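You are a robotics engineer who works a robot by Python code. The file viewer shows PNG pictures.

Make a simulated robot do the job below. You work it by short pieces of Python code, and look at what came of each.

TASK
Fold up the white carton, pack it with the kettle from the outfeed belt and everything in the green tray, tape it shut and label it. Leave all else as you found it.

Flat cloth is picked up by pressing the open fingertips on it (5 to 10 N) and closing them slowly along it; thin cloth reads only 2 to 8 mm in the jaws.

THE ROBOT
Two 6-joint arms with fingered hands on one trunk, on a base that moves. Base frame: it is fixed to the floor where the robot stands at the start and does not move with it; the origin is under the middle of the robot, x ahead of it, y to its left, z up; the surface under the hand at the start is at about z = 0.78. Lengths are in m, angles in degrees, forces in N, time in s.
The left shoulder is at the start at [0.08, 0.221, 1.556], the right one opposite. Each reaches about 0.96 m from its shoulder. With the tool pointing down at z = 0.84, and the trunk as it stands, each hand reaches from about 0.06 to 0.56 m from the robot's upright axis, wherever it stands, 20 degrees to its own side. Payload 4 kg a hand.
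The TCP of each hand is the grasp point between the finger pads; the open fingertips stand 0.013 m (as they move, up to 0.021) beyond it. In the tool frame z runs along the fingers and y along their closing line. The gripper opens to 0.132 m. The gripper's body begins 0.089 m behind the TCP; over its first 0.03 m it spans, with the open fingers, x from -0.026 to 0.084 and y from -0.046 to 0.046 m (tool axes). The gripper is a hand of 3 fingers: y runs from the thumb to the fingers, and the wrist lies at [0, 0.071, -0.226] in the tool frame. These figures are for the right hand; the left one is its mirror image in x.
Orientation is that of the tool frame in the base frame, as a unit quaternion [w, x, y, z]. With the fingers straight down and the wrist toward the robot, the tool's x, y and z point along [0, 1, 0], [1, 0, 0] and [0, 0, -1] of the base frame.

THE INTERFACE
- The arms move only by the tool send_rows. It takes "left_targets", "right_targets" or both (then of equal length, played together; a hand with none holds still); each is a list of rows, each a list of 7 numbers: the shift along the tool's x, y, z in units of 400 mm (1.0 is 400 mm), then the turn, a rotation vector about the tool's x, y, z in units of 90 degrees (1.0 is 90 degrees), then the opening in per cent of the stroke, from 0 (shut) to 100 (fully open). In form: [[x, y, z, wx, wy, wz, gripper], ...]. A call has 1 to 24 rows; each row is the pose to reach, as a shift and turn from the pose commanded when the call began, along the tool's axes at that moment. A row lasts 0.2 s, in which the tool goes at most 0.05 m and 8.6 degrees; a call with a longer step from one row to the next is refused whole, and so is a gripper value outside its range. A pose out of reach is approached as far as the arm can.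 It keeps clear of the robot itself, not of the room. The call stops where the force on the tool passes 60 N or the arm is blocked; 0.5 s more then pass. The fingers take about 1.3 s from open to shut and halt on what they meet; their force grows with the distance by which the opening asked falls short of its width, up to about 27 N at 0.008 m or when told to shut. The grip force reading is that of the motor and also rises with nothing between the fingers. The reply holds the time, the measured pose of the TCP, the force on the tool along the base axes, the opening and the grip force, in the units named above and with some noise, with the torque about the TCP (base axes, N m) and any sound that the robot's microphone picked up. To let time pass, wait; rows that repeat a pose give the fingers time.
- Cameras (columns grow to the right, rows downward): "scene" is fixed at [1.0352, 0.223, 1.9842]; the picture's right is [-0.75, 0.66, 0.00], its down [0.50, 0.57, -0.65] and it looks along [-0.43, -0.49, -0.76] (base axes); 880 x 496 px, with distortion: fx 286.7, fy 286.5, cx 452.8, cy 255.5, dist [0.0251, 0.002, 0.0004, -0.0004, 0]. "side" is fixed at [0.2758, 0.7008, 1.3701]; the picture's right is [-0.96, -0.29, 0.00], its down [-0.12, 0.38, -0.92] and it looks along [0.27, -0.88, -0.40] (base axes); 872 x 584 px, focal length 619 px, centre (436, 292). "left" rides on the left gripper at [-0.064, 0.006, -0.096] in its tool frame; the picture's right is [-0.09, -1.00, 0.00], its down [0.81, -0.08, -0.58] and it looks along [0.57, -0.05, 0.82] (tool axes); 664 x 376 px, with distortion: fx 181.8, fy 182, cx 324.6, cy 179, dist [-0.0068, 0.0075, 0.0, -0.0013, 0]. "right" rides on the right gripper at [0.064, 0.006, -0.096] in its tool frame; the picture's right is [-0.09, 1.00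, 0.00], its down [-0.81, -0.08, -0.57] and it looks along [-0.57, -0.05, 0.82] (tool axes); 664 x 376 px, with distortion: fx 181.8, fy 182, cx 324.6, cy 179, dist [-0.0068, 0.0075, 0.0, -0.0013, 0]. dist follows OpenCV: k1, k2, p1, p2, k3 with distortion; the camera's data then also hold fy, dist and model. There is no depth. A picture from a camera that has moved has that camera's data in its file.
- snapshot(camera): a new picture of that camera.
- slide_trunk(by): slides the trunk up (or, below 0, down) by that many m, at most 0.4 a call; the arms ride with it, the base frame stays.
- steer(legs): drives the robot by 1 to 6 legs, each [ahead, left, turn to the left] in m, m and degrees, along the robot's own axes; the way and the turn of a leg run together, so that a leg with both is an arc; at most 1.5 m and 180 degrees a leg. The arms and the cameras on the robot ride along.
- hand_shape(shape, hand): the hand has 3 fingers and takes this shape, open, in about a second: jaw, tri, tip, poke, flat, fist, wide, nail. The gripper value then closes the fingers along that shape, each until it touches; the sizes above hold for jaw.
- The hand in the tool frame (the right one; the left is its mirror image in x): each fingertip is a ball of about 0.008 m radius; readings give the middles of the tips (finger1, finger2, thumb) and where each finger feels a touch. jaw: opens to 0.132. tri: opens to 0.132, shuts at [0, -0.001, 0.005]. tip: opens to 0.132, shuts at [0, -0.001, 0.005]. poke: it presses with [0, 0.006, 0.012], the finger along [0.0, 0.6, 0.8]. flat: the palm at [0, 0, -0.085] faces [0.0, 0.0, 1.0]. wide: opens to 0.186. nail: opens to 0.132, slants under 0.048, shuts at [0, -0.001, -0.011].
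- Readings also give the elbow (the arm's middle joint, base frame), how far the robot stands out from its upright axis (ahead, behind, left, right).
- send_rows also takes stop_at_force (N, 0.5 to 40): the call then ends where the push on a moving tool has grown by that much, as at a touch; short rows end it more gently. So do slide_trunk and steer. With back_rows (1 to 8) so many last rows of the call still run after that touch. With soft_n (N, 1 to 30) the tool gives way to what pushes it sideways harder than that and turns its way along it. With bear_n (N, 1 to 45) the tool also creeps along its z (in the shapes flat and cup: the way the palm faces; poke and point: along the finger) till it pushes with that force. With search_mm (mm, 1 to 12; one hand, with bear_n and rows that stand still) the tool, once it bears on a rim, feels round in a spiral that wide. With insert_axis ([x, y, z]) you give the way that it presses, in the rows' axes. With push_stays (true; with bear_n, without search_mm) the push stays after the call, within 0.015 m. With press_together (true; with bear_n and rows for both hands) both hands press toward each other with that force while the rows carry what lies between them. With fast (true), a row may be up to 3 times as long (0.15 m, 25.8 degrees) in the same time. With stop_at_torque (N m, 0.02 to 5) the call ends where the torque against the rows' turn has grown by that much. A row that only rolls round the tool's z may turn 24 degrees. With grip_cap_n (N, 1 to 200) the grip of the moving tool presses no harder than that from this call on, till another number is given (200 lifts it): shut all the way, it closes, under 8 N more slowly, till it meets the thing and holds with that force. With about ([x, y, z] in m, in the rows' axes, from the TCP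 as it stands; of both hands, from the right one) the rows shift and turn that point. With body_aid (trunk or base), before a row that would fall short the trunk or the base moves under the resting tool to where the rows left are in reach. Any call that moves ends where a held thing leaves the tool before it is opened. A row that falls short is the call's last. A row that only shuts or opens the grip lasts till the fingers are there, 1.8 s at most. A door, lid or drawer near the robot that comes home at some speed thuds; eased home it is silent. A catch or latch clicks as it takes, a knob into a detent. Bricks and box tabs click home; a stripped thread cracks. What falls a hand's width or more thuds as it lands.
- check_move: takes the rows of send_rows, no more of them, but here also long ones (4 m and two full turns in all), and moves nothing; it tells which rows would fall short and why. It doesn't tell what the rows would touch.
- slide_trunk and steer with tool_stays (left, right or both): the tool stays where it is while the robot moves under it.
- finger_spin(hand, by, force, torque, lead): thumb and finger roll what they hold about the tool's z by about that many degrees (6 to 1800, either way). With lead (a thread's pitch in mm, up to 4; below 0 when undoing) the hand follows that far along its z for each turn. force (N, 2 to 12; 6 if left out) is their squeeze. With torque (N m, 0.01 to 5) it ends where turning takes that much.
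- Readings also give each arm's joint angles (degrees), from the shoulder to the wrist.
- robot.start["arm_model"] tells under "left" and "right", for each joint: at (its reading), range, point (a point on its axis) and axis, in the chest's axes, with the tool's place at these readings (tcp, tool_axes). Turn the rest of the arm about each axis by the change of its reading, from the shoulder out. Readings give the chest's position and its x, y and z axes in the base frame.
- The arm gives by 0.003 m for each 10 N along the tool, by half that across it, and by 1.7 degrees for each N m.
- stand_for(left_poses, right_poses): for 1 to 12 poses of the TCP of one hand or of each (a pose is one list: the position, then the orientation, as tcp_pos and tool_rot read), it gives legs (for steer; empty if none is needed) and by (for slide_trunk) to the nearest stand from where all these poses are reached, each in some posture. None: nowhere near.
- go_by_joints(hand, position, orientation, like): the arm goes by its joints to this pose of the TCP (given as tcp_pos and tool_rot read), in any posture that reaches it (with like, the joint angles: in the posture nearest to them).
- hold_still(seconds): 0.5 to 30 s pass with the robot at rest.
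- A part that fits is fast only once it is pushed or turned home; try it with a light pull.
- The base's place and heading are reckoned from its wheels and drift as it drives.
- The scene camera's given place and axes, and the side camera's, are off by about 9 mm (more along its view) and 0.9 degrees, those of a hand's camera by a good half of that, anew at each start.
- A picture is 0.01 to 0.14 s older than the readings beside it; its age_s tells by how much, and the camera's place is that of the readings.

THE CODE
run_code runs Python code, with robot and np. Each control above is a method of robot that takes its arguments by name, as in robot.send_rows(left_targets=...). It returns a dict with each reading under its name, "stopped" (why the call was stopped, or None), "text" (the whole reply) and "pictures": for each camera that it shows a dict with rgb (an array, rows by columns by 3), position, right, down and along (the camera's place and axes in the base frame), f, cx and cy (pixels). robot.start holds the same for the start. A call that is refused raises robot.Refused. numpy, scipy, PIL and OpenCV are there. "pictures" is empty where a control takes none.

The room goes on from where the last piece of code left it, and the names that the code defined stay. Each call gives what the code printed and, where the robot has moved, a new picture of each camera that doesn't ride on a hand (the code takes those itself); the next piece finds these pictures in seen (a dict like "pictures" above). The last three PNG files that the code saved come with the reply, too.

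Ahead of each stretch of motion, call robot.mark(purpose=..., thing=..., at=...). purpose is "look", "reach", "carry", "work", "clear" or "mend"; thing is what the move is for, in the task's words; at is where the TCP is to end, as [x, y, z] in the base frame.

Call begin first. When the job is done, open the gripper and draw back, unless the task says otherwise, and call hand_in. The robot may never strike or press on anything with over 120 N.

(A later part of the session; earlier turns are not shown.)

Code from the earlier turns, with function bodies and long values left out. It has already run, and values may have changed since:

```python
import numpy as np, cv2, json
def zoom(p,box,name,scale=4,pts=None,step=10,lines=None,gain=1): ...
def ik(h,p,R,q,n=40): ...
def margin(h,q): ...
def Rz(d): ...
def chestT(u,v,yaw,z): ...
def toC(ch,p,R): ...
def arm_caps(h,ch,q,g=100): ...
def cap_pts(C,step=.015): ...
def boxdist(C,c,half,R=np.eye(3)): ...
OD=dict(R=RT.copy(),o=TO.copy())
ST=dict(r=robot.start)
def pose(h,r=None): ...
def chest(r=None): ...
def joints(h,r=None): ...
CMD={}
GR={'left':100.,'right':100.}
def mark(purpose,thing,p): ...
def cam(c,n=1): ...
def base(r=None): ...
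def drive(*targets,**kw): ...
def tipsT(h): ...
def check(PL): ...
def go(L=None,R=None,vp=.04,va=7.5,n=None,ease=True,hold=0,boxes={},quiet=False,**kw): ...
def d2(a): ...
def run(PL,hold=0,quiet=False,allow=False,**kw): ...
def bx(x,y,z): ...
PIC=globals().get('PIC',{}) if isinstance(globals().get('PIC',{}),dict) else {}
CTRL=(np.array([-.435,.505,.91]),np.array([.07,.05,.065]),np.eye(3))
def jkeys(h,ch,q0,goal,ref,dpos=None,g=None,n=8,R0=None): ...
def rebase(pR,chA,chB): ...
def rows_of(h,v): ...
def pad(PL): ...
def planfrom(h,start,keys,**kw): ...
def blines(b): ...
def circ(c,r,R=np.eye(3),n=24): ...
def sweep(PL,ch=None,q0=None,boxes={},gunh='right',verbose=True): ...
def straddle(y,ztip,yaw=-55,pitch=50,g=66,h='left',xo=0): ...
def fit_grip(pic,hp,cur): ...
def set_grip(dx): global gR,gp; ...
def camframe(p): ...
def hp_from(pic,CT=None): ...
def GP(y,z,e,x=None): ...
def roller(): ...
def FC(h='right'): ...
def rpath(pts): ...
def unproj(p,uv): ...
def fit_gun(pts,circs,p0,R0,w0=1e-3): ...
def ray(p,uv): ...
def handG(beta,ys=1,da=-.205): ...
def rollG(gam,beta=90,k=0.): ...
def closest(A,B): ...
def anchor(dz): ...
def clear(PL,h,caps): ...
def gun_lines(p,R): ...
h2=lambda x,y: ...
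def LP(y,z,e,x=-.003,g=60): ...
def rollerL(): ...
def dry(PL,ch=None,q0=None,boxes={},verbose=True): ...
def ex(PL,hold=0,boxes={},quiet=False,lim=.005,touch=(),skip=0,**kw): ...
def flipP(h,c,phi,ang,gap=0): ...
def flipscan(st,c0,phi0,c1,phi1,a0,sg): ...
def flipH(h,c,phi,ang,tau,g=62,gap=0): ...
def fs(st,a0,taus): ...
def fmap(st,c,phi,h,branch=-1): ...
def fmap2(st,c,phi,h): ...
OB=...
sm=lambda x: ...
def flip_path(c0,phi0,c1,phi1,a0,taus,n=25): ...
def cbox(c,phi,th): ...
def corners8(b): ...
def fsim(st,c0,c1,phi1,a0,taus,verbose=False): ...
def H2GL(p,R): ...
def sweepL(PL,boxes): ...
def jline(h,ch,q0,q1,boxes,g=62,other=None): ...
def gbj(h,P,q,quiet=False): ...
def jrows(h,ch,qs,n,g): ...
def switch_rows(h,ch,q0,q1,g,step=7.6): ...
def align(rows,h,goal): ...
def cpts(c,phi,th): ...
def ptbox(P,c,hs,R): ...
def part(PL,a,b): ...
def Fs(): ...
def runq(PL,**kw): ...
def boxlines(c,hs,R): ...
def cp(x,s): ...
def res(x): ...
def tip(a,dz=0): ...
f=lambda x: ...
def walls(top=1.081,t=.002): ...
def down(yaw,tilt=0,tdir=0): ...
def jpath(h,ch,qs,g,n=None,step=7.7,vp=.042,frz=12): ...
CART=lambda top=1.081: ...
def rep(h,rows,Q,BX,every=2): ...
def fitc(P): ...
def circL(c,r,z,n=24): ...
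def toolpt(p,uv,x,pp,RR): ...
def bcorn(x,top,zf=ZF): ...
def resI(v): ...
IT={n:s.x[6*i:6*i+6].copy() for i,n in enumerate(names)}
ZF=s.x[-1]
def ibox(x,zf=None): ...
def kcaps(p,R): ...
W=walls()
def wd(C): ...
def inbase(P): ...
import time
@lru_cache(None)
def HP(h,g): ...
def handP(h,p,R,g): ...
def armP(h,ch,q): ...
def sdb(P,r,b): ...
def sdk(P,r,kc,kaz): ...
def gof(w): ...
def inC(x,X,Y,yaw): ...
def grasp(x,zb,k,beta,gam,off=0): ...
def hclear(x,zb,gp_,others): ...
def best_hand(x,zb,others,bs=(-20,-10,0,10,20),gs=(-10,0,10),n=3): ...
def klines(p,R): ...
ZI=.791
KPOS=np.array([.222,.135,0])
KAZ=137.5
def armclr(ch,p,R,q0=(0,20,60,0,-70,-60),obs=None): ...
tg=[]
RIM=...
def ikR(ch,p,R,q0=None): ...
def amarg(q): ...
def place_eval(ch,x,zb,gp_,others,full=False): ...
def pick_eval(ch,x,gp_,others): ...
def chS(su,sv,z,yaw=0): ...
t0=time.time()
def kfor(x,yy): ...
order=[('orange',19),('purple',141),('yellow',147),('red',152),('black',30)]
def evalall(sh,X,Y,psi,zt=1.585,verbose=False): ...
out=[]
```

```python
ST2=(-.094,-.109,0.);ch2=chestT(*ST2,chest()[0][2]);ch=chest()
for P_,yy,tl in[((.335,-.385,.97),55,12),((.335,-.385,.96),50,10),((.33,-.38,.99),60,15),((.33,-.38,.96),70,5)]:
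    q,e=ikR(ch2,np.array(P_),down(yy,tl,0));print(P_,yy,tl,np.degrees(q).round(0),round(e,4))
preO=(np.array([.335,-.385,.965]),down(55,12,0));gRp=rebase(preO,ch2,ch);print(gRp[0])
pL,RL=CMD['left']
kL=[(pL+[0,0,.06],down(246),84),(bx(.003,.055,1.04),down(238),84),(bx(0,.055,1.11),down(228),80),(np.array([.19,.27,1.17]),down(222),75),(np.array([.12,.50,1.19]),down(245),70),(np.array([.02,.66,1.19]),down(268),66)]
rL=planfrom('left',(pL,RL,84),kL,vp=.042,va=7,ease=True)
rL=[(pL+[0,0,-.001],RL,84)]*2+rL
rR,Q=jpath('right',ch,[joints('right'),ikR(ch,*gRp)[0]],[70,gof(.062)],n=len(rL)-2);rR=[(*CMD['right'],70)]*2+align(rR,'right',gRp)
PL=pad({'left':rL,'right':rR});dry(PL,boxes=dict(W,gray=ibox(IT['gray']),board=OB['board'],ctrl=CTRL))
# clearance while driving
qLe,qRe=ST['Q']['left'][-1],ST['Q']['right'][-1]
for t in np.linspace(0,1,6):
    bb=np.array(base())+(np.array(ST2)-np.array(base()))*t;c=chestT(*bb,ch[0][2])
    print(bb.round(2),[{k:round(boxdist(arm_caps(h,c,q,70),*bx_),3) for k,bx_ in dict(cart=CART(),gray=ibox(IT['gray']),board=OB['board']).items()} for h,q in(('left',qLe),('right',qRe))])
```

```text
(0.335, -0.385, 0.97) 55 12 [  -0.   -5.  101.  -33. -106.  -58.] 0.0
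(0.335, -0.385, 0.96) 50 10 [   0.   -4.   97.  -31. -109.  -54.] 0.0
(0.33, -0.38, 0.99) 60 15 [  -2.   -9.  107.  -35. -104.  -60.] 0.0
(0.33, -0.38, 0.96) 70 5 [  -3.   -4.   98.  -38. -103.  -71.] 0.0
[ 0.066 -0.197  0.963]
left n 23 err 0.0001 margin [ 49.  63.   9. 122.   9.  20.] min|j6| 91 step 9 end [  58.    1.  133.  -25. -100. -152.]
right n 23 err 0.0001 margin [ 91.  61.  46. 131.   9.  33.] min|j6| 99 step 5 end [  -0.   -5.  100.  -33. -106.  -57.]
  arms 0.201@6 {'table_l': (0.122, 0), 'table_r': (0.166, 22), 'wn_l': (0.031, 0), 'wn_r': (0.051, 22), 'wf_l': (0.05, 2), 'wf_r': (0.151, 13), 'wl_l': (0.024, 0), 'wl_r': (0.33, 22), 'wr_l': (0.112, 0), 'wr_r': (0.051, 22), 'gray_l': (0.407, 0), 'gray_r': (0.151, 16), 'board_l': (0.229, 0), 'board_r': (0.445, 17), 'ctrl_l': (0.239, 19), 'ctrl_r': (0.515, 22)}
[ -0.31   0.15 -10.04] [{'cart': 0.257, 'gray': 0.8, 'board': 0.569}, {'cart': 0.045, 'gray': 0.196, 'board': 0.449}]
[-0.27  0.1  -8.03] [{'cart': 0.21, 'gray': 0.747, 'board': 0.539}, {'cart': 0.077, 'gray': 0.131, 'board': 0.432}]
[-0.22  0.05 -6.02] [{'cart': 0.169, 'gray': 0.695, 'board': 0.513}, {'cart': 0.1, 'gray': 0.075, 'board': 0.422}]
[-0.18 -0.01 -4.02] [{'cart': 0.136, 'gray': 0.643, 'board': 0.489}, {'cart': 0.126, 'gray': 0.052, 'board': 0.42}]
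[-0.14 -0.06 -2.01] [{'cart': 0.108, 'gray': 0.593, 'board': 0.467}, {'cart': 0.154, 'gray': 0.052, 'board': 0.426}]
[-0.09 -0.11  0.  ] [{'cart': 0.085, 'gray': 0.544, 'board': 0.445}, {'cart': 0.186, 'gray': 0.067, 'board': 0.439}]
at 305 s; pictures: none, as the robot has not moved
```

```python
PL['left']=[(p,R,min(g,81)) for p,R,g in PL['left']]
mark('clear','kettle',PL['left'][-1][0])
t=check(PL);assert t.startswith('every row'),t
r=run(part(PL,0,7),quiet=True);print(Fs(),r['left_grip_width'])
PIC['ket8']=p=cam('left',2)
assert np.linalg.norm(Fs()['left'])<2.5
r=run(part(PL,7,23))
ls=klines(np.array([*KPOS[:2],.913]),down(248))+boxlines(*CART())
zoom(p,(0,0,664,376),'a.png',1.5,step=0,lines=ls)
p=cam('scene',2);zoom(p,(430,220,600,380),'c.png',5,step=0,lines=ls)
```

```text
{'left': [-0.3, 0.3, 1.1], 'right': [-0.3, -0.0, -0.9]} 0.1505
left [0.018 0.66  1.189] z [-0.01 -0.   -1.  ] y [-0.03 -1.    0.  ] F [ 0.8 -0.2  0. ]  T [-0.01 -0.02 -0.01] w 0.1223 gf 0.1 q [  58.    0.  133.  -25. -100. -152.]
right [ 0.065 -0.197  0.963] z [ 0.2  -0.03 -0.98] y [0.7  0.71 0.11] F [-0.5 -0.5 -0.3]  T [-0.01  0.02  0.  ] w 0.0615 gf 0.1 q [  -0.   -6.  100.  -33. -106.  -58.]
t 312.2 []
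at 312 s; pictures: scene, side, a.png, c.png
```

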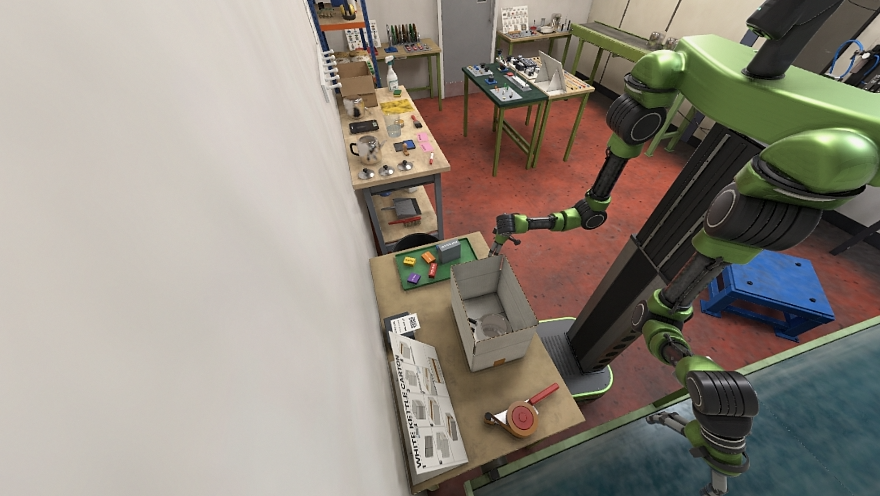

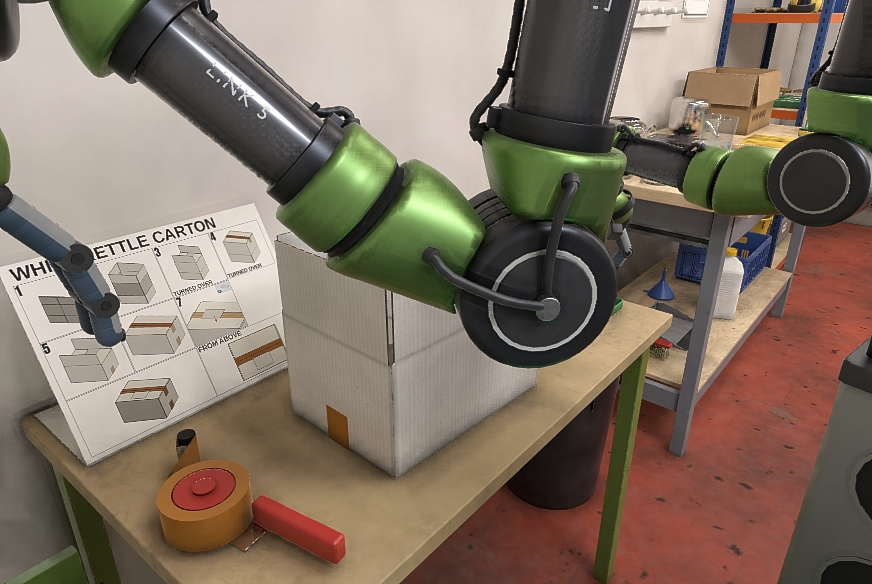

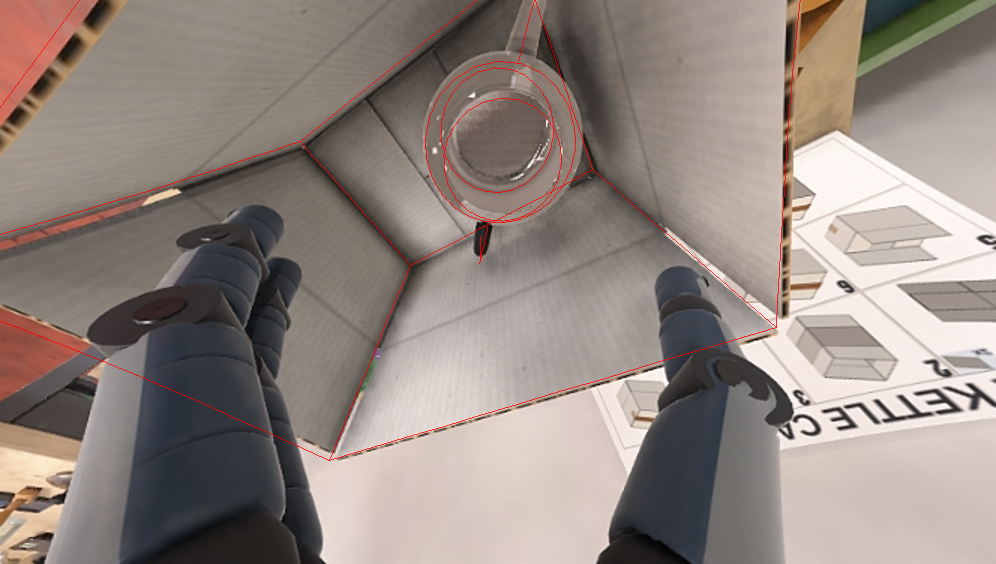

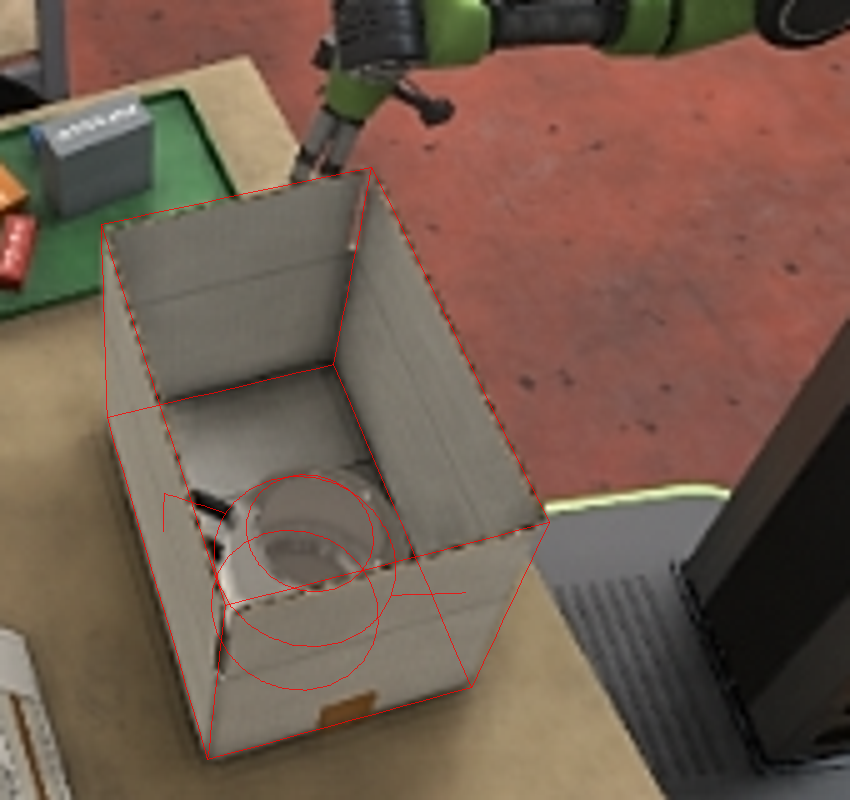

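```python
mark('reach','everything in the green tray',preO[0])
r=drive(ST2)
PIC['tray3']=p=cam('right',4)
ls=sum([boxlines(*ibox(x)) for x in IT.values()],[])+boxlines(*CART())
zoom(p,(0,0,664,376),'a.png',1.6,step=0,lines=ls)
T_=np.vstack([tipsT('left'),tipsT('right')])
p=cam('scene',3);zoom(p,(392,200,560,330),'c.png',6,step=0,pts=T_,lines=boxlines(*CART()))
p=cam('side',3);zoom(p,(0,0,872,584),'b.png',1.2,step=0,pts=T_)
print(OD)
```

```text
legs [[ 0.24  -0.239 10.04 ]] base [-0.097 -0.109 -0.14 ]
left [0.142 0.451 1.191] z [-0.   -0.01 -1.  ] y [ 0.15 -0.99  0.  ] F [-0.1  0.1  0.3]  T [ 0.01 -0.01  0.02] w 0.1223 gf 0.0 q [  58.    1.  133.  -25. -100. -152.]
right [ 0.335 -0.386  0.964] z [ 0.2  -0.   -0.98] y [0.56 0.82 0.11] F [ 0.8  0.3 -0.1]  T [-0.    0.01 -0.03] w 0.0615 gf 0.1 q [  -0.   -6.  100.  -33. -106.  -58.]
t 315.3 []
{'R': array([[ 0.923,  0.384,  0.   ],
       [-0.384,  0.923, -0.   ],
       [-0.   ,  0.   ,  1.   ]]), 'o': array([ 0.334, -0.115,  0.   ])}
at 315 s; pictures: scene, side, a.png, c.png, b.png
```

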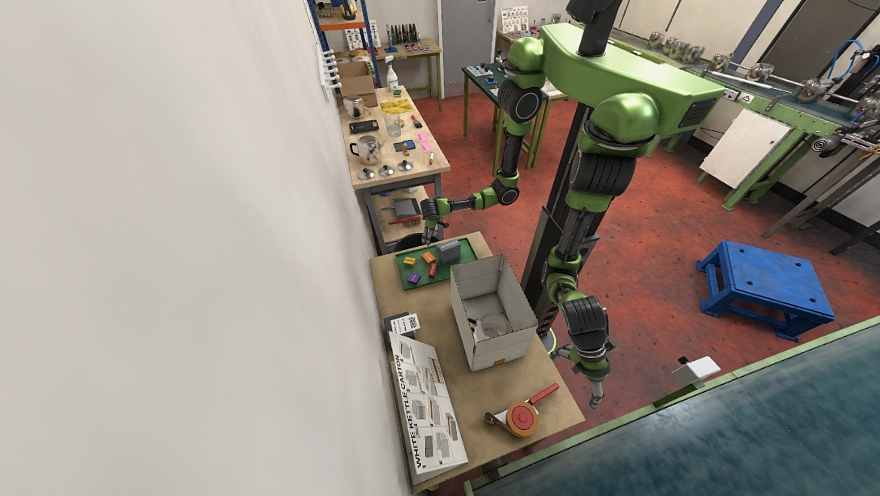

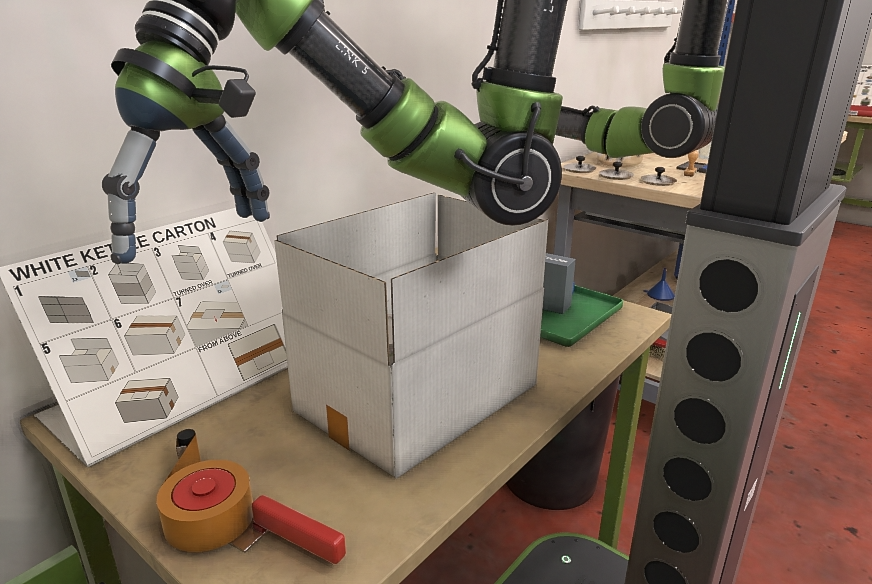

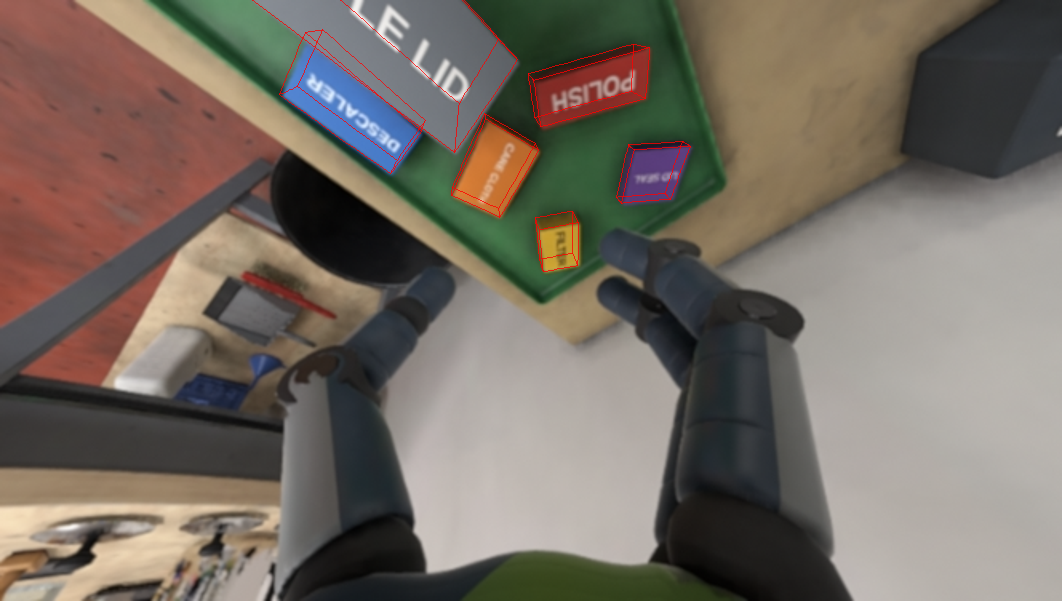

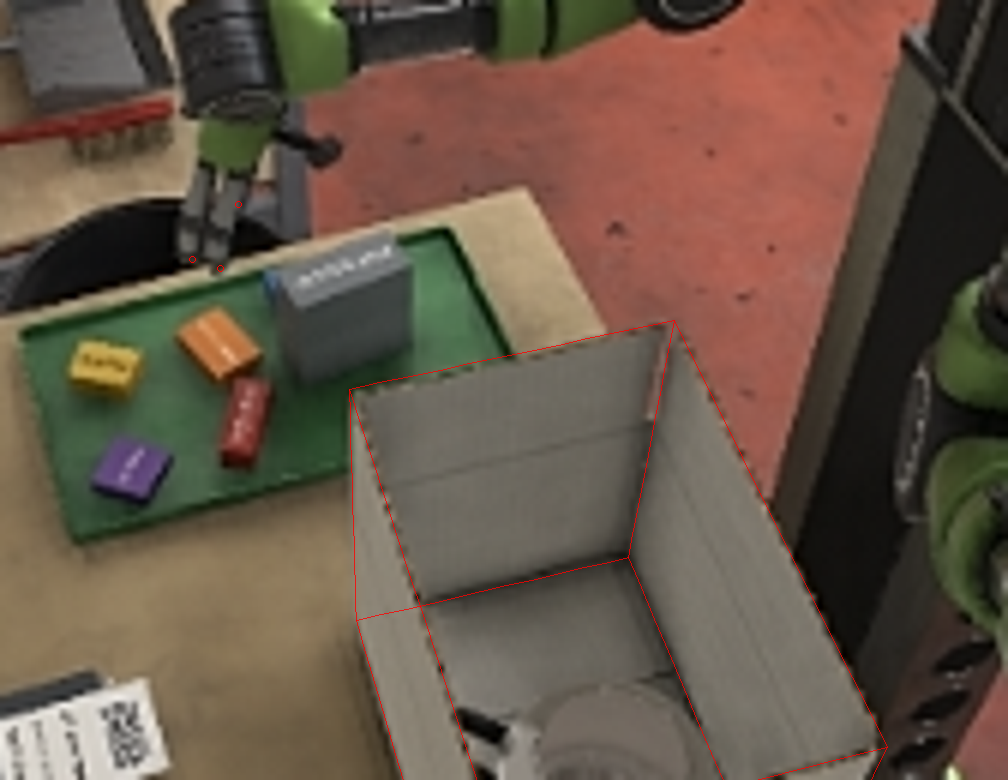

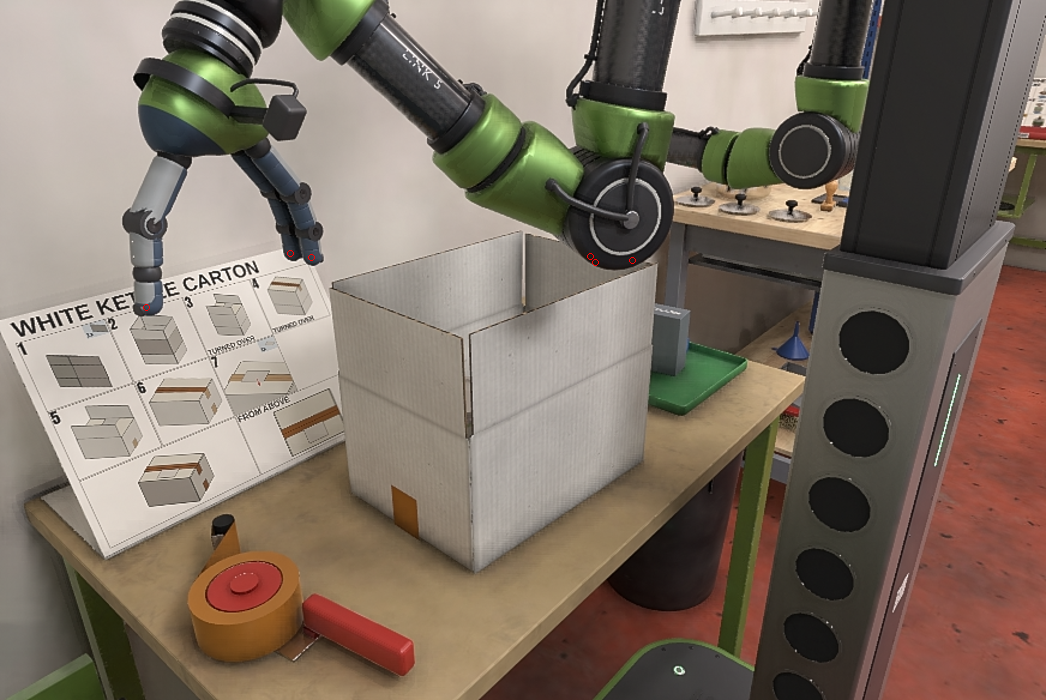

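```python
def autotilt(ch,p,yy,lim=-107):
    sh=ch[0]+ch[1]@np.array([.074,-.221,0]);az=np.degrees(np.arctan2(p[1]-sh[1],p[0]-sh[0]))
    for t in range(0,41,2):
        R=down(yy,t,az);q,e=ikR(ch,p,R)
        if e<1e-3 and np.degrees(q[4])>lim: return R,t
    return R,99
def keysR(L,g): 
    ch=chest();o=[]
    for k in L:
        R,t=autotilt(ch,np.array(k[0],float),k[1]);o.append((np.array(k[0],float),R,k[2] if len(k)>2 else g))
    return o
PLACED={}
def tray_obs(skip=()): return {n:ibox(IT[n]) for n in IT if n not in PLACED and n not in skip}
def simR(rows,q=None,held=None,skip=(),pr=False):
    "held=(offset in tool frame, half sizes, rotation in tool frame)"
    ch=chest();q=joints('right') if q is None else q;obs=dict(W,**tray_obs(skip),**{'rim%d'%i:b for i,b in enumerate(RIM)},**{'in_'+n:b for n,b in PLACED.items() if n not in skip},board=OB['board'],label=OB['label']);worst={};mm=99;stp=0;out=[]
    LC=cap_pts(arm_caps('left',ch,joints('left'),100))
    for i,(p,R,g) in enumerate(rows):
        q1,e=ik('right',*toC(ch,p,R),q);stp=max(stp,np.degrees(np.abs(q1-q).max()));q=q1;mm=min(mm,margin('right',q)[[0,1,3,4,5]].min() if e<1e-3 else -e*1000)
        parts={'hand':handP('right',p,R,g),'arm':armP('right',ch,q)}
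        if held is not None:
            G=np.array([[a,b,c] for a in(-1,0,1) for b in(-1,0,1) for c in(-1,1)])*held[1];parts['item']=(p+(held[0]+G@held[2].T)@R.T,np.zeros(18))
        line={}
        for pn,(P,r) in parts.items():
            d={k:sdb(P,r,b) for k,b in obs.items()};d['kettle']=sdk(P,r,KPOS,KAZ);k=min(d,key=d.get);line[pn]=(k,round(float(d[k]),3))
            if pn not in worst or d[k]<worst[pn][1]: worst[pn]=(k,round(float(d[k]),3),i)
        if pr: print(i,p.round(3),np.degrees(q).round(0),line)
    P,r=parts['arm'];print('n',len(rows),'margin %.0f step %.0f'%(mm,stp),worst,'end',np.degrees(q).round(0));return q,worst,mm
def heldof(x,zb,p,R):
    c,hs,Rb=ibox(x,zb);return (R.T@(c-p),hs,R.T@Rb)
SX,SY=.05,-.09
def plan_item(nm,yy,psi,zb,X=SX,Y=SY):
    x=IT[nm];k=kfor(x,yy);pp,Rp,go_,_=grasp(x,ZF,k,0,0);w=x[3] if k%2==0 else x[4]
    xs=np.array([*bx(X,Y,0)[:2],psi-90*k,*x[3:6]]);pq,Rq,_,_=grasp(xs,zb,k,0,0)
    return dict(nm=nm,pp=pp,Rp=Rp,yy=x[2]+90*k-(360 if x[2]+90*k>270 else 0),go=go_,gc=gof(w-.014),w=w,pq=pq,Rq=Rq,psi=psi,xs=xs,zb=zb,held=heldof(x,ZF,pp,Rp))
J=plan_item('orange',19,100,ZI);print(J['pp'],J['pq'],J['yy'])
g=J['go'];up=lambda p,z:np.array([p[0],p[1],z])
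A=planfrom('right',(*CMD['right'],GR['right']),keysR([(up(J['pp'],.895),J['yy']+12),(up(J['pp'],.84),J['yy'])],g)+[(J['pp'],J['Rp'],g)],vp=.03,va=7,ease=True)
q,_,_=simR(A,skip=['orange'])
g=J['gc']
Bk=keysR([(up(J['pp'],.85),J['yy']+2),((.345,-.37,.95),50),((.315,-.27,1.07),100),((.275,-.13,1.125),135),(bx(.035,-.062,1.10),140),(bx(.04,-.07,1.0),128),(bx(.048,-.084,.91),108),(up(J['pq'],.85),100)],g)+[(J['pq']+[0,0,.012],J['Rq'],g)]
B=planfrom('right',(J['pp'],J['Rp'],g),Bk,vp=.042,va=7.5,ease=True)
B=[(p,R,gof(J['w'])) for p,R,g in B]
_=simR(B,q,held=J['held'],skip=['orange'],pr=True)
```

```text
[ 0.348 -0.4    0.803] [ 0.254 -0.025  0.808] 19.36637462148923
n 9 margin 9 step 13 {'hand': ('blue', 0.012, 8), 'arm': ('gray', 0.127, 8)} end [  6.  21.  36. -16. -94. -21.]
0 [ 0.348 -0.4    0.822] [   6.   18.   45.  -17. -100.  -24.] {'hand': ('gray', 0.021), 'arm': ('gray', 0.141), 'item': ('gray', 0.019)}
1 [ 0.348 -0.399  0.854] [   6.   13.   58.  -19. -106.  -28.] {'hand': ('gray', 0.023), 'arm': ('gray', 0.166), 'item': ('gray', 0.018)}
2 [ 0.347 -0.392  0.877] [   3.    8.   70.  -22. -108.  -33.] {'hand': ('gray', 0.021), 'arm': ('gray', 0.181), 'item': ('gray', 0.015)}
3 [ 0.347 -0.385  0.901] [   1.    4.   79.  -25. -108.  -38.] {'hand': ('gray', 0.022), 'arm': ('wf', 0.181), 'item': ('gray', 0.013)}
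4 [ 0.346 -0.378  0.924] [  -1.   -0.   87.  -29. -107.  -43.] {'hand': ('gray', 0.029), 'arm': ('wf', 0.169), 'item': ('gray', 0.016)}
5 [ 0.345 -0.371  0.947] [  -3.   -4.   95.  -31. -106.  -47.] {'hand': ('gray', 0.046), 'arm': ('wf', 0.163), 'item': ('gray', 0.031)}
6 [ 0.341 -0.357  0.966] [  -6.   -5.   99.  -34. -106.  -53.] {'hand': ('gray', 0.061), 'arm': ('wf', 0.156), 'item': ('gray', 0.047)}
7 [ 0.337 -0.342  0.984] [  -9.   -7.  104.  -36. -107.  -59.] {'hand': ('gray', 0.078), 'arm': ('wf', 0.151), 'item': ('gray', 0.065)}
8 [ 0.332 -0.327  1.002] [ -12.   -8.  107.  -38. -107.  -65.] {'hand': ('gray', 0.096), 'arm': ('wf', 0.15), 'item': ('gray', 0.083)}
9 [ 0.328 -0.312  1.019] [ -15.   -8.  111.  -40. -107.  -71.] {'hand': ('gray', 0.115), 'arm': ('wr', 0.152), 'item': ('gray', 0.101)}
10 [ 0.323 -0.297  1.037] [ -18.   -9.  114.  -41. -107.  -77.] {'hand': ('gray', 0.133), 'arm': ('wr', 0.157), 'item': ('gray', 0.121)}
11 [ 0.319 -0.282  1.055] [ -21.   -9.  118.  -42. -107.  -83.] {'hand': ('wr', 0.123), 'arm': ('wr', 0.165), 'item': ('gray', 0.141)}
12 [ 0.314 -0.265  1.072] [ -24.  -10.  121.  -43. -106.  -88.] {'hand': ('wf', 0.109), 'arm': ('wr', 0.173), 'item': ('wf', 0.132)}
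13 [ 0.305 -0.235  1.084] [ -29.  -10.  123.  -44. -106.  -91.] {'hand': ('wr', 0.085), 'arm': ('wr', 0.175), 'item': ('wr', 0.097)}
14 [ 0.297 -0.205  1.095] [ -35.  -10.  124.  -44. -106.  -94.] {'hand': ('wr', 0.059), 'arm': ('wr', 0.178), 'item': ('wf', 0.063)}
15 [ 0.288 -0.176  1.107] [ -40.   -9.  126.  -44. -106.  -97.] {'hand': ('wr', 0.036), 'arm': ('wr', 0.175), 'item': ('wr', 0.034)}
16 [ 0.28  -0.146  1.119] [ -44.   -7.  126.  -44. -106. -101.] {'hand': ('wr', 0.026), 'arm': ('wn', 0.169), 'item': ('wr', 0.026)}
17 [ 0.27  -0.112  1.122] [ -49.   -6.  125.  -44. -106. -101.] {'hand': ('wr', 0.024), 'arm': ('wn', 0.158), 'item': ('wr', 0.023)}
18 [ 0.26  -0.072  1.114] [ -55.   -3.  122.  -44. -107.  -96.] {'hand': ('wr', 0.02), 'arm': ('wn', 0.144), 'item': ('wr', 0.009)}
19 [ 0.25  -0.032  1.107] [ -59.   -1.  118.  -44. -107.  -92.] {'hand': ('wf', 0.034), 'arm': ('wn', 0.129), 'item': ('wr', 0.026)}
20 [0.241 0.003 1.096] [ -63.    2.  113.  -43. -106.  -88.] {'hand': ('wf', 0.042), 'arm': ('wn', 0.115), 'item': ('wf', 0.036)}
21 [ 0.242 -0.     1.055] [ -62.    3.  105.  -42. -107.  -82.] {'hand': ('wf', 0.033), 'arm': ('wn', 0.102), 'item': ('wf', 0.032)}
22 [ 0.244 -0.003  1.014] [ -61.    4.   97.  -40. -106.  -76.] {'hand': ('wf', 0.029), 'arm': ('wr', 0.084), 'item': ('wf', 0.03)}
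23 [ 0.247 -0.008  0.978] [ -60.    6.   88.  -38. -107.  -70.] {'hand': ('wr', 0.026), 'arm': ('wr', 0.067), 'item': ('wf', 0.027)}
24 [ 0.249 -0.013  0.946] [ -58.    9.   80.  -35. -107.  -62.] {'hand': ('wf', 0.02), 'arm': ('wr', 0.051), 'item': ('wf', 0.025)}
25 [ 0.252 -0.018  0.914] [ -57.   12.   70.  -32. -106.  -55.] {'hand': ('wf', 0.011), 'arm': ('wr', 0.037), 'item': ('wf', 0.023)}
26 [ 0.253 -0.023  0.874] [ -56.   15.   59.  -29. -102.  -47.] {'hand': ('wf', 0.008), 'arm': ('wr', 0.019), 'item': ('wf', 0.023)}
27 [ 0.254 -0.025  0.839] [-55.  19.  47. -27. -96. -40.] {'hand': ('wf', 0.006), 'arm': ('wr', 0.008), 'item': ('wf', 0.023)}
28 [ 0.254 -0.025  0.82 ] [-55.  22.  38. -27. -91. -38.] {'hand': ('wf', 0.006), 'arm': ('wr', 0.006), 'item': ('wf', 0.023)}
n 29 margin 7 step 13 {'hand': ('wf', 0.006, 27), 'arm': ('wr', 0.006, 28), 'item': ('wr', 0.009, 18)} end [-55.  22.  38. -27. -91. -38.]
at 315 s; pictures: none, as the robot has not moved
```

```python
SX,SY=.047,-.085
J=plan_item('orange',19,100,ZI)
def do_pick(J,A,thing):
    mark('reach',thing,J['pp']);t=check({'right':A});assert t.startswith('every row'),t
    r=run({'right':A},quiet=True);F=np.array(Fs()['right']);print('at item',pose('right')[0].round(4),F);assert np.linalg.norm(F)<6
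    r=run({'right':[(J['pp'],J['Rp'],J['gc'])]*2},quiet=True,grip_cap_n=14)
    print('w',r['right_grip_width'],'of',round(J['w'],4),'gf',r['right_grip_force'],r.get('right_touch'),Fs()['right']);assert abs(r['right_grip_width']-J['w'])<.008 and r['right_grip_force']>6
def do_carry(J,Bk,thing):
    B=planfrom('right',(J['pp'],J['Rp'],J['gc']),Bk,vp=.042,va=7.5,ease=True)
    q,wst,mm=simR([(p,R,gof(J['w'])) for p,R,g in B],held=J['held'],skip=[J['nm']]);assert mm>2 and min(v[1] for k,v in wst.items() if k!='item')>.002 and wst['item'][1]>-.001
    mark('carry',thing,J['pq']);t=check({'right':B});assert t.startswith('every row'),t
    r=run({'right':B});return r
g=J['gc']
Bk=keysR([(up(J['pp'],.85),J['yy']+2),((.345,-.37,.95),50),((.315,-.27,1.075),100),((.275,-.13,1.13),135),(bx(.035,-.062,1.108),140),(bx(.04,-.07,1.0),128),(bx(.046,-.082,.91),108),(up(J['pq'],.85),100)],g)+[(J['pq']+[0,0,.012],J['Rq'],g)]
do_pick(J,A,'CARE CLOTH box from the green tray')
PIC['or0']=cam('right',2)
r=do_carry(J,Bk,'CARE CLOTH box from the green tray')
def hlines(J):
    p,R=pose('right');h=J['held'];return boxlines(p+R@h[0],h[1],R@h[2])
def look(J=None,n='a.png'):
    ls=klines(np.array([*KPOS[:2],.913]),down(248))+boxlines(*CART())+sum([boxlines(*b) for b in PLACED.values()],[])+(hlines(J) if J else [])
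    p=cam('right',2);zoom(p,(0,0,664,376),n,1.5,step=0,lines=ls,gain=1.3);return p
look(J)
p=cam('scene',2);zoom(p,(430,190,600,350),'c.png',5,step=0)
```

```text
at item [ 0.35  -0.401  0.802] [-0.1 -0.6 -0.2]
w 0.0444 of 0.0484 gf 14.1 [[0.0116, 0.0238, 0.0051], [-0.0109, 0.0247, 0.0046], [-0.0005, -0.0229, 0.0031]] [0.3, 0.0, 0.5]
n 29 margin 7 step 13 {'hand': ('wf', 0.006, 27), 'arm': ('wr', 0.005, 28), 'item': ('gray', 0.013, 3)} end [-55.  22.  38. -27. -91. -38.]
left [0.142 0.452 1.189] z [-0.   -0.01 -1.  ] y [ 0.15 -0.99  0.  ] F [1.3 0.4 0.2]  T [ 0.    0.02 -0.02] w 0.1223 gf 0.0 q [  58.    1.  133.  -25. -100. -152.]
right [ 0.254 -0.025  0.821] z [ 0.  0. -1.] y [-0.17  0.98  0.  ] F [ 0.9  0.6 -0.2]  T [-0.02  0.   -0.03] w 0.0442 gf 14.3 q [-56.  21.  41. -27. -92. -38.]
t 325.6 ['right_touch: [[0.0127, 0.0234, 0.0052], [-0.0108, 0.0246, 0.0044], [-0.0005, -0.0233, 0.0024]]']
at 326 s; pictures: scene, side, a.png, c.png
```

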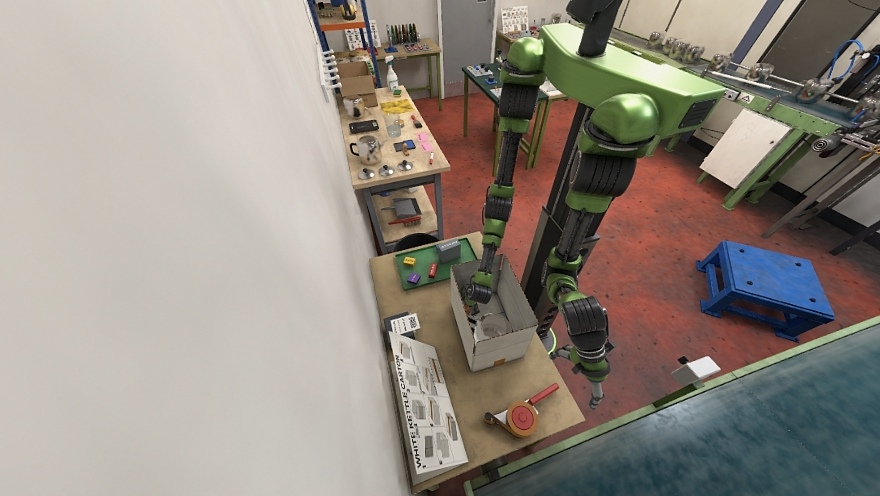

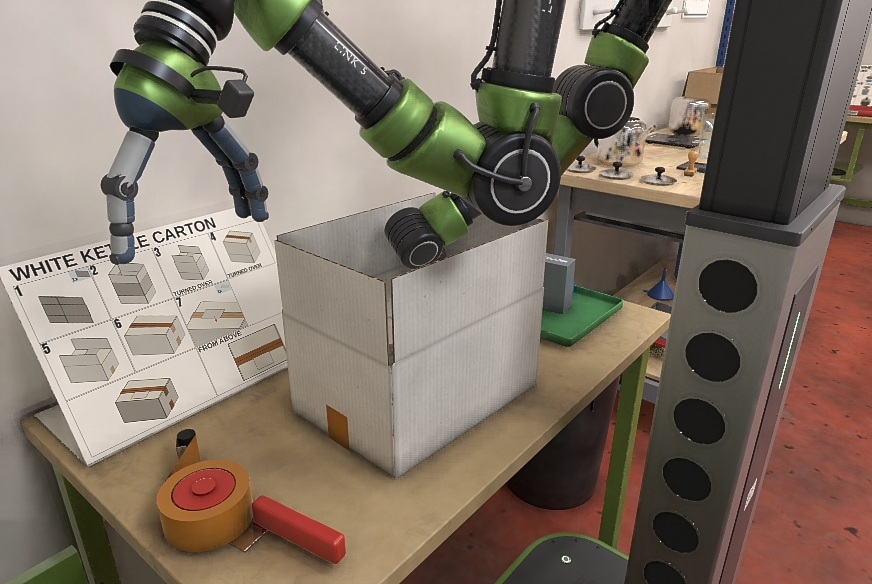

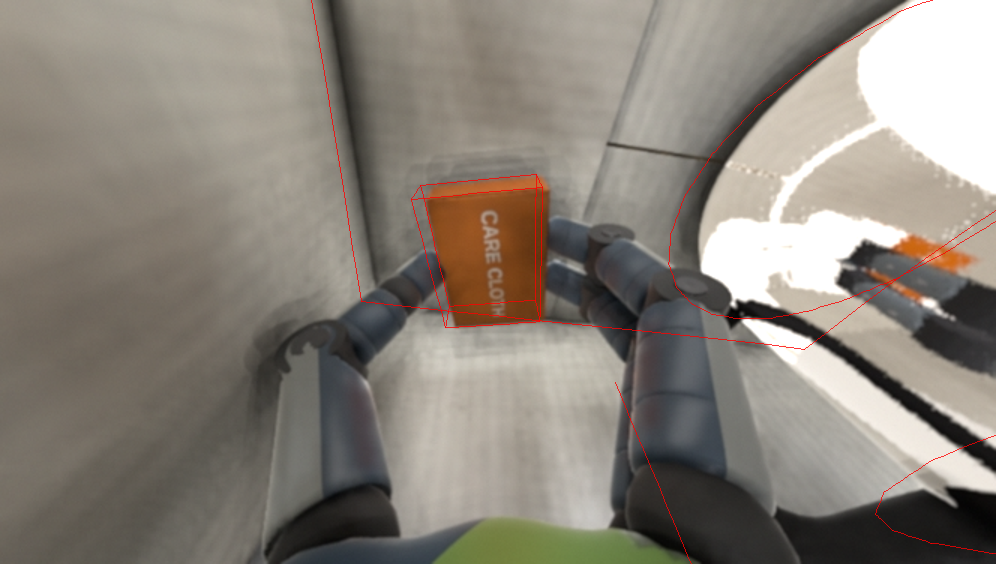

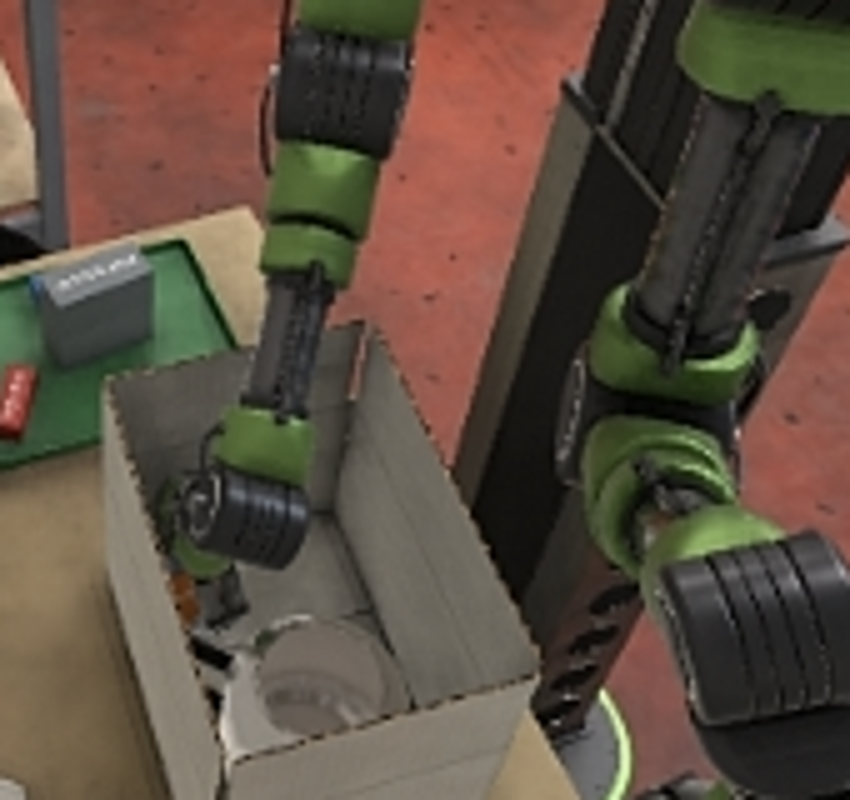

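```python
def do_set(J,depth=.007):
    r=go(R=[(J['pq']+[0,0,-depth],J['Rq'],J['gc'])],vp=.005,ease=False,quiet=True,stop_at_force=2.5,lim=-1) if False else runq({'right':planfrom('right',(*CMD['right'],J['gc']),[(J['pq']+[0,0,-depth],J['Rq'],J['gc'])],vp=.005,va=5,ease=False)},stop_at_force=2.5)
    p,R=pose('right');print('set:',str(r['stopped'])[:40],p.round(4),'dz',round(p[2]-J['pq'][2],4),Fs()['right'],r['right_grip_width'])
    h=J['held'];PLACED[J['nm']]=(p+R@h[0],h[1],R@h[2]);return r
def exit_keys(J,g):
    p=CMD['right'][0];z=p[2];ps_=J['psi']
    K=[(up(p,z+.035),ps_)]
    if z<.86: K+=[(bx(.046,-.082,.91),max(ps_,108))]
    return keysR(K+[(bx(.04,-.07,1.0),max(ps_,128)),(bx(.035,-.062,1.10),140),((.285,-.13,1.12),140)],g)
def do_next(J,J2,mid,thing,zs=.87):
    "open, leave the carton and come down over the next item"
    g=J['go'];p,R=CMD['right']
    K=exit_keys(J,g)+keysR(mid+[(up(J2['pp'],max(zs,J2['pp'][2]+.05)),J2['yy'])],J2['go'])+[(J2['pp'],J2['Rp'],J2['go'])]
    rows=[(p,R,g)]+planfrom('right',(p,R,g),K,vp=.042,va=7.5,ease=True)
    q,wst,mm=simR(rows,skip=[J['nm'],J2['nm']]);assert mm>2 and min(v[1] for v in wst.values())>.001
    t=check({'right':rows});assert t.startswith('every row'),t
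    mark('clear',J['nm']+' box',rows[7][0]);i=next(i for i,r_ in enumerate(rows) if r_[0][2]>.99)
    r=run({'right':rows[:i+1]},quiet=True);pic=look(None,'b.png');assert np.linalg.norm(Fs()['right'])<3
    return rows[i+1:],pic
r=do_set(J);assert r['stopped']
zb=PLACED['orange'][0][2]+IT['orange'][5]/2;print(zb)
J2=plan_item('purple',141,104,zb)
A,pic=do_next(J,J2,[((.39,-.235,1.02),141)],'')
```

```text
set: stopped in row 4 (right hand): the force [ 0.253 -0.025  0.804] dz -0.0042 [-0.5, -0.0, 0.4] 0.0447
0.8030915045794272
n 24 margin 8 step 14 {'hand': ('rim0', 0.005, 23), 'arm': ('wr', 0.005, 1)} end [-11.  17.  42. -48. -42. -98.]
at 330 s; pictures: scene, side, b.png
```

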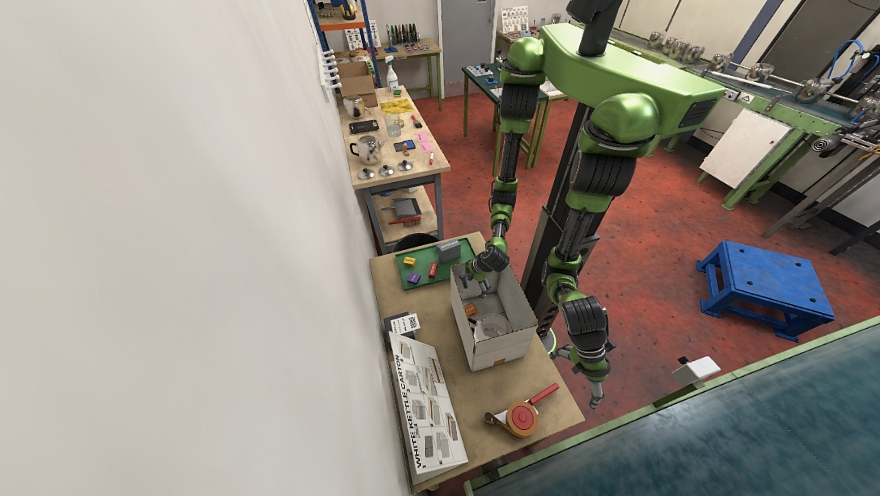

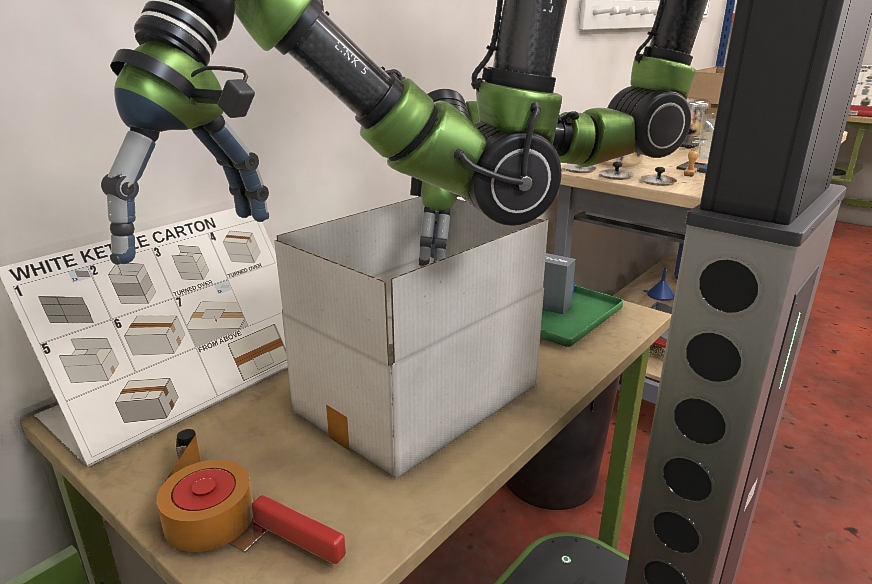

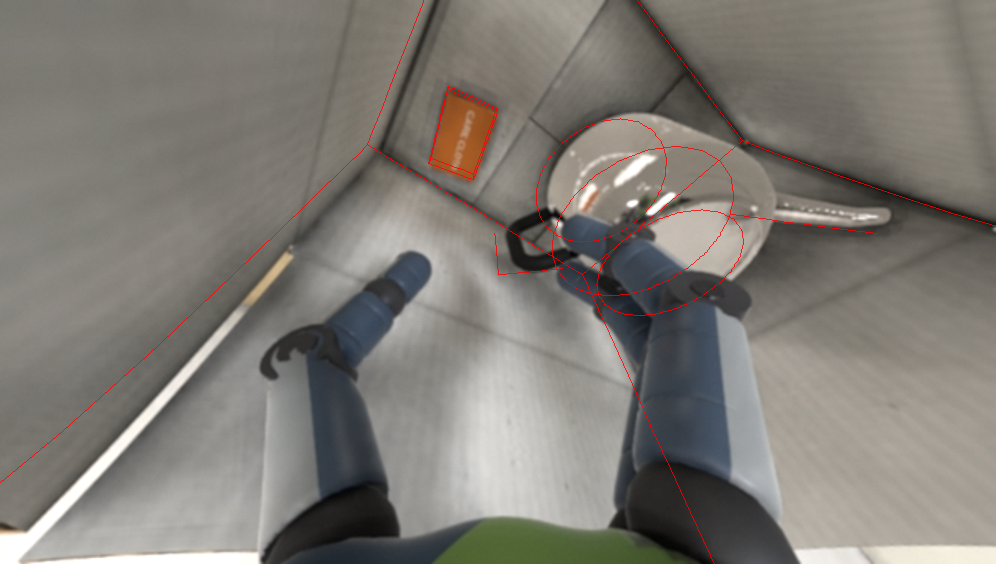

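```python
def lower_grip(J,A,dz):
    J['pp']=J['pp']+[0,0,dz];J['pq']=J['pq']+[0,0,dz];J['held']=heldof(IT[J['nm']],ZF,J['pp'],J['Rp']);A[-1]=(J['pp'],J['Rp'],A[-1][2]);A[-2]=(A[-2][0]+[0,0,dz],*A[-2][1:])
J=J2;lower_grip(J,A,.8005-J['pp'][2]);print(J['pp'],J['pq'])
def carry_keys(J,mid):
    g=J['gc'];z=J['pq'][2];ps_=J['psi'];K=[(up(J['pp'],J['pp'][2]+.05),J['yy'])]+mid+[((.285,-.13,1.135),140),(bx(.035,-.062,1.11),140),(bx(.04,-.07,1.0),max(128,ps_))]
    if z<.86: K+=[(bx(.046,-.082,.91),max(108,ps_))]
    return keysR(K+[(up(J['pq'],z+.04),ps_)],g)+[(J['pq']+[0,0,.009],J['Rq'],g)]
do_pick(J,A,'LID SEAL box from the green tray')
r=do_carry(J,carry_keys(J,[((.385,-.235,1.04),141)]),'LID SEAL box from the green tray')
look(J);print(r['right_grip_width'])
```

```text
[ 0.454 -0.292  0.8  ] [ 0.254 -0.025  0.818]
at item [ 0.454 -0.293  0.801] [-0.   0.6  0.1]
w 0.0475 of 0.0506 gf 13.4 [[0.0122, 0.027, 0.0053], [-0.0112, 0.0258, 0.0049], [0.0006, -0.0243, 0.003]] [0.2, 0.6, 0.0]
n 23 margin 7 step 12 {'hand': ('wf', 0.007, 21), 'arm': ('wr', 0.002, 22), 'item': ('in_orange', 0.009, 22)} end [-56.  19.  44. -29. -92. -42.]
Traceback (most recent call last):
  File "code193", line 9, in <module>
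    r=do_carry(J,carry_keys(J,[((.385,-.235,1.04),141)]),'LID SEAL box from the green tray')
  File "code191", line 10, in do_carry
    q,wst,mm=simR([(p,R,gof(J['w'])) for p,R,g in B],held=J['held'],skip=[J['nm']]);assert mm>2 and min(v[1] for k,v in wst.items() if k!='item')>.002 and wst['item'][1]>-.001
                                                                                           ^^^^^^^^^^^^^^^^^^^^^^^^^^^^^^^^^^^^^^^^^^^^^^^^^^^^^^^^^^^^^^^^^^^^^^^^^^^^^^^^^^^^
AssertionError
at 335 s; pictures: scene, side
```

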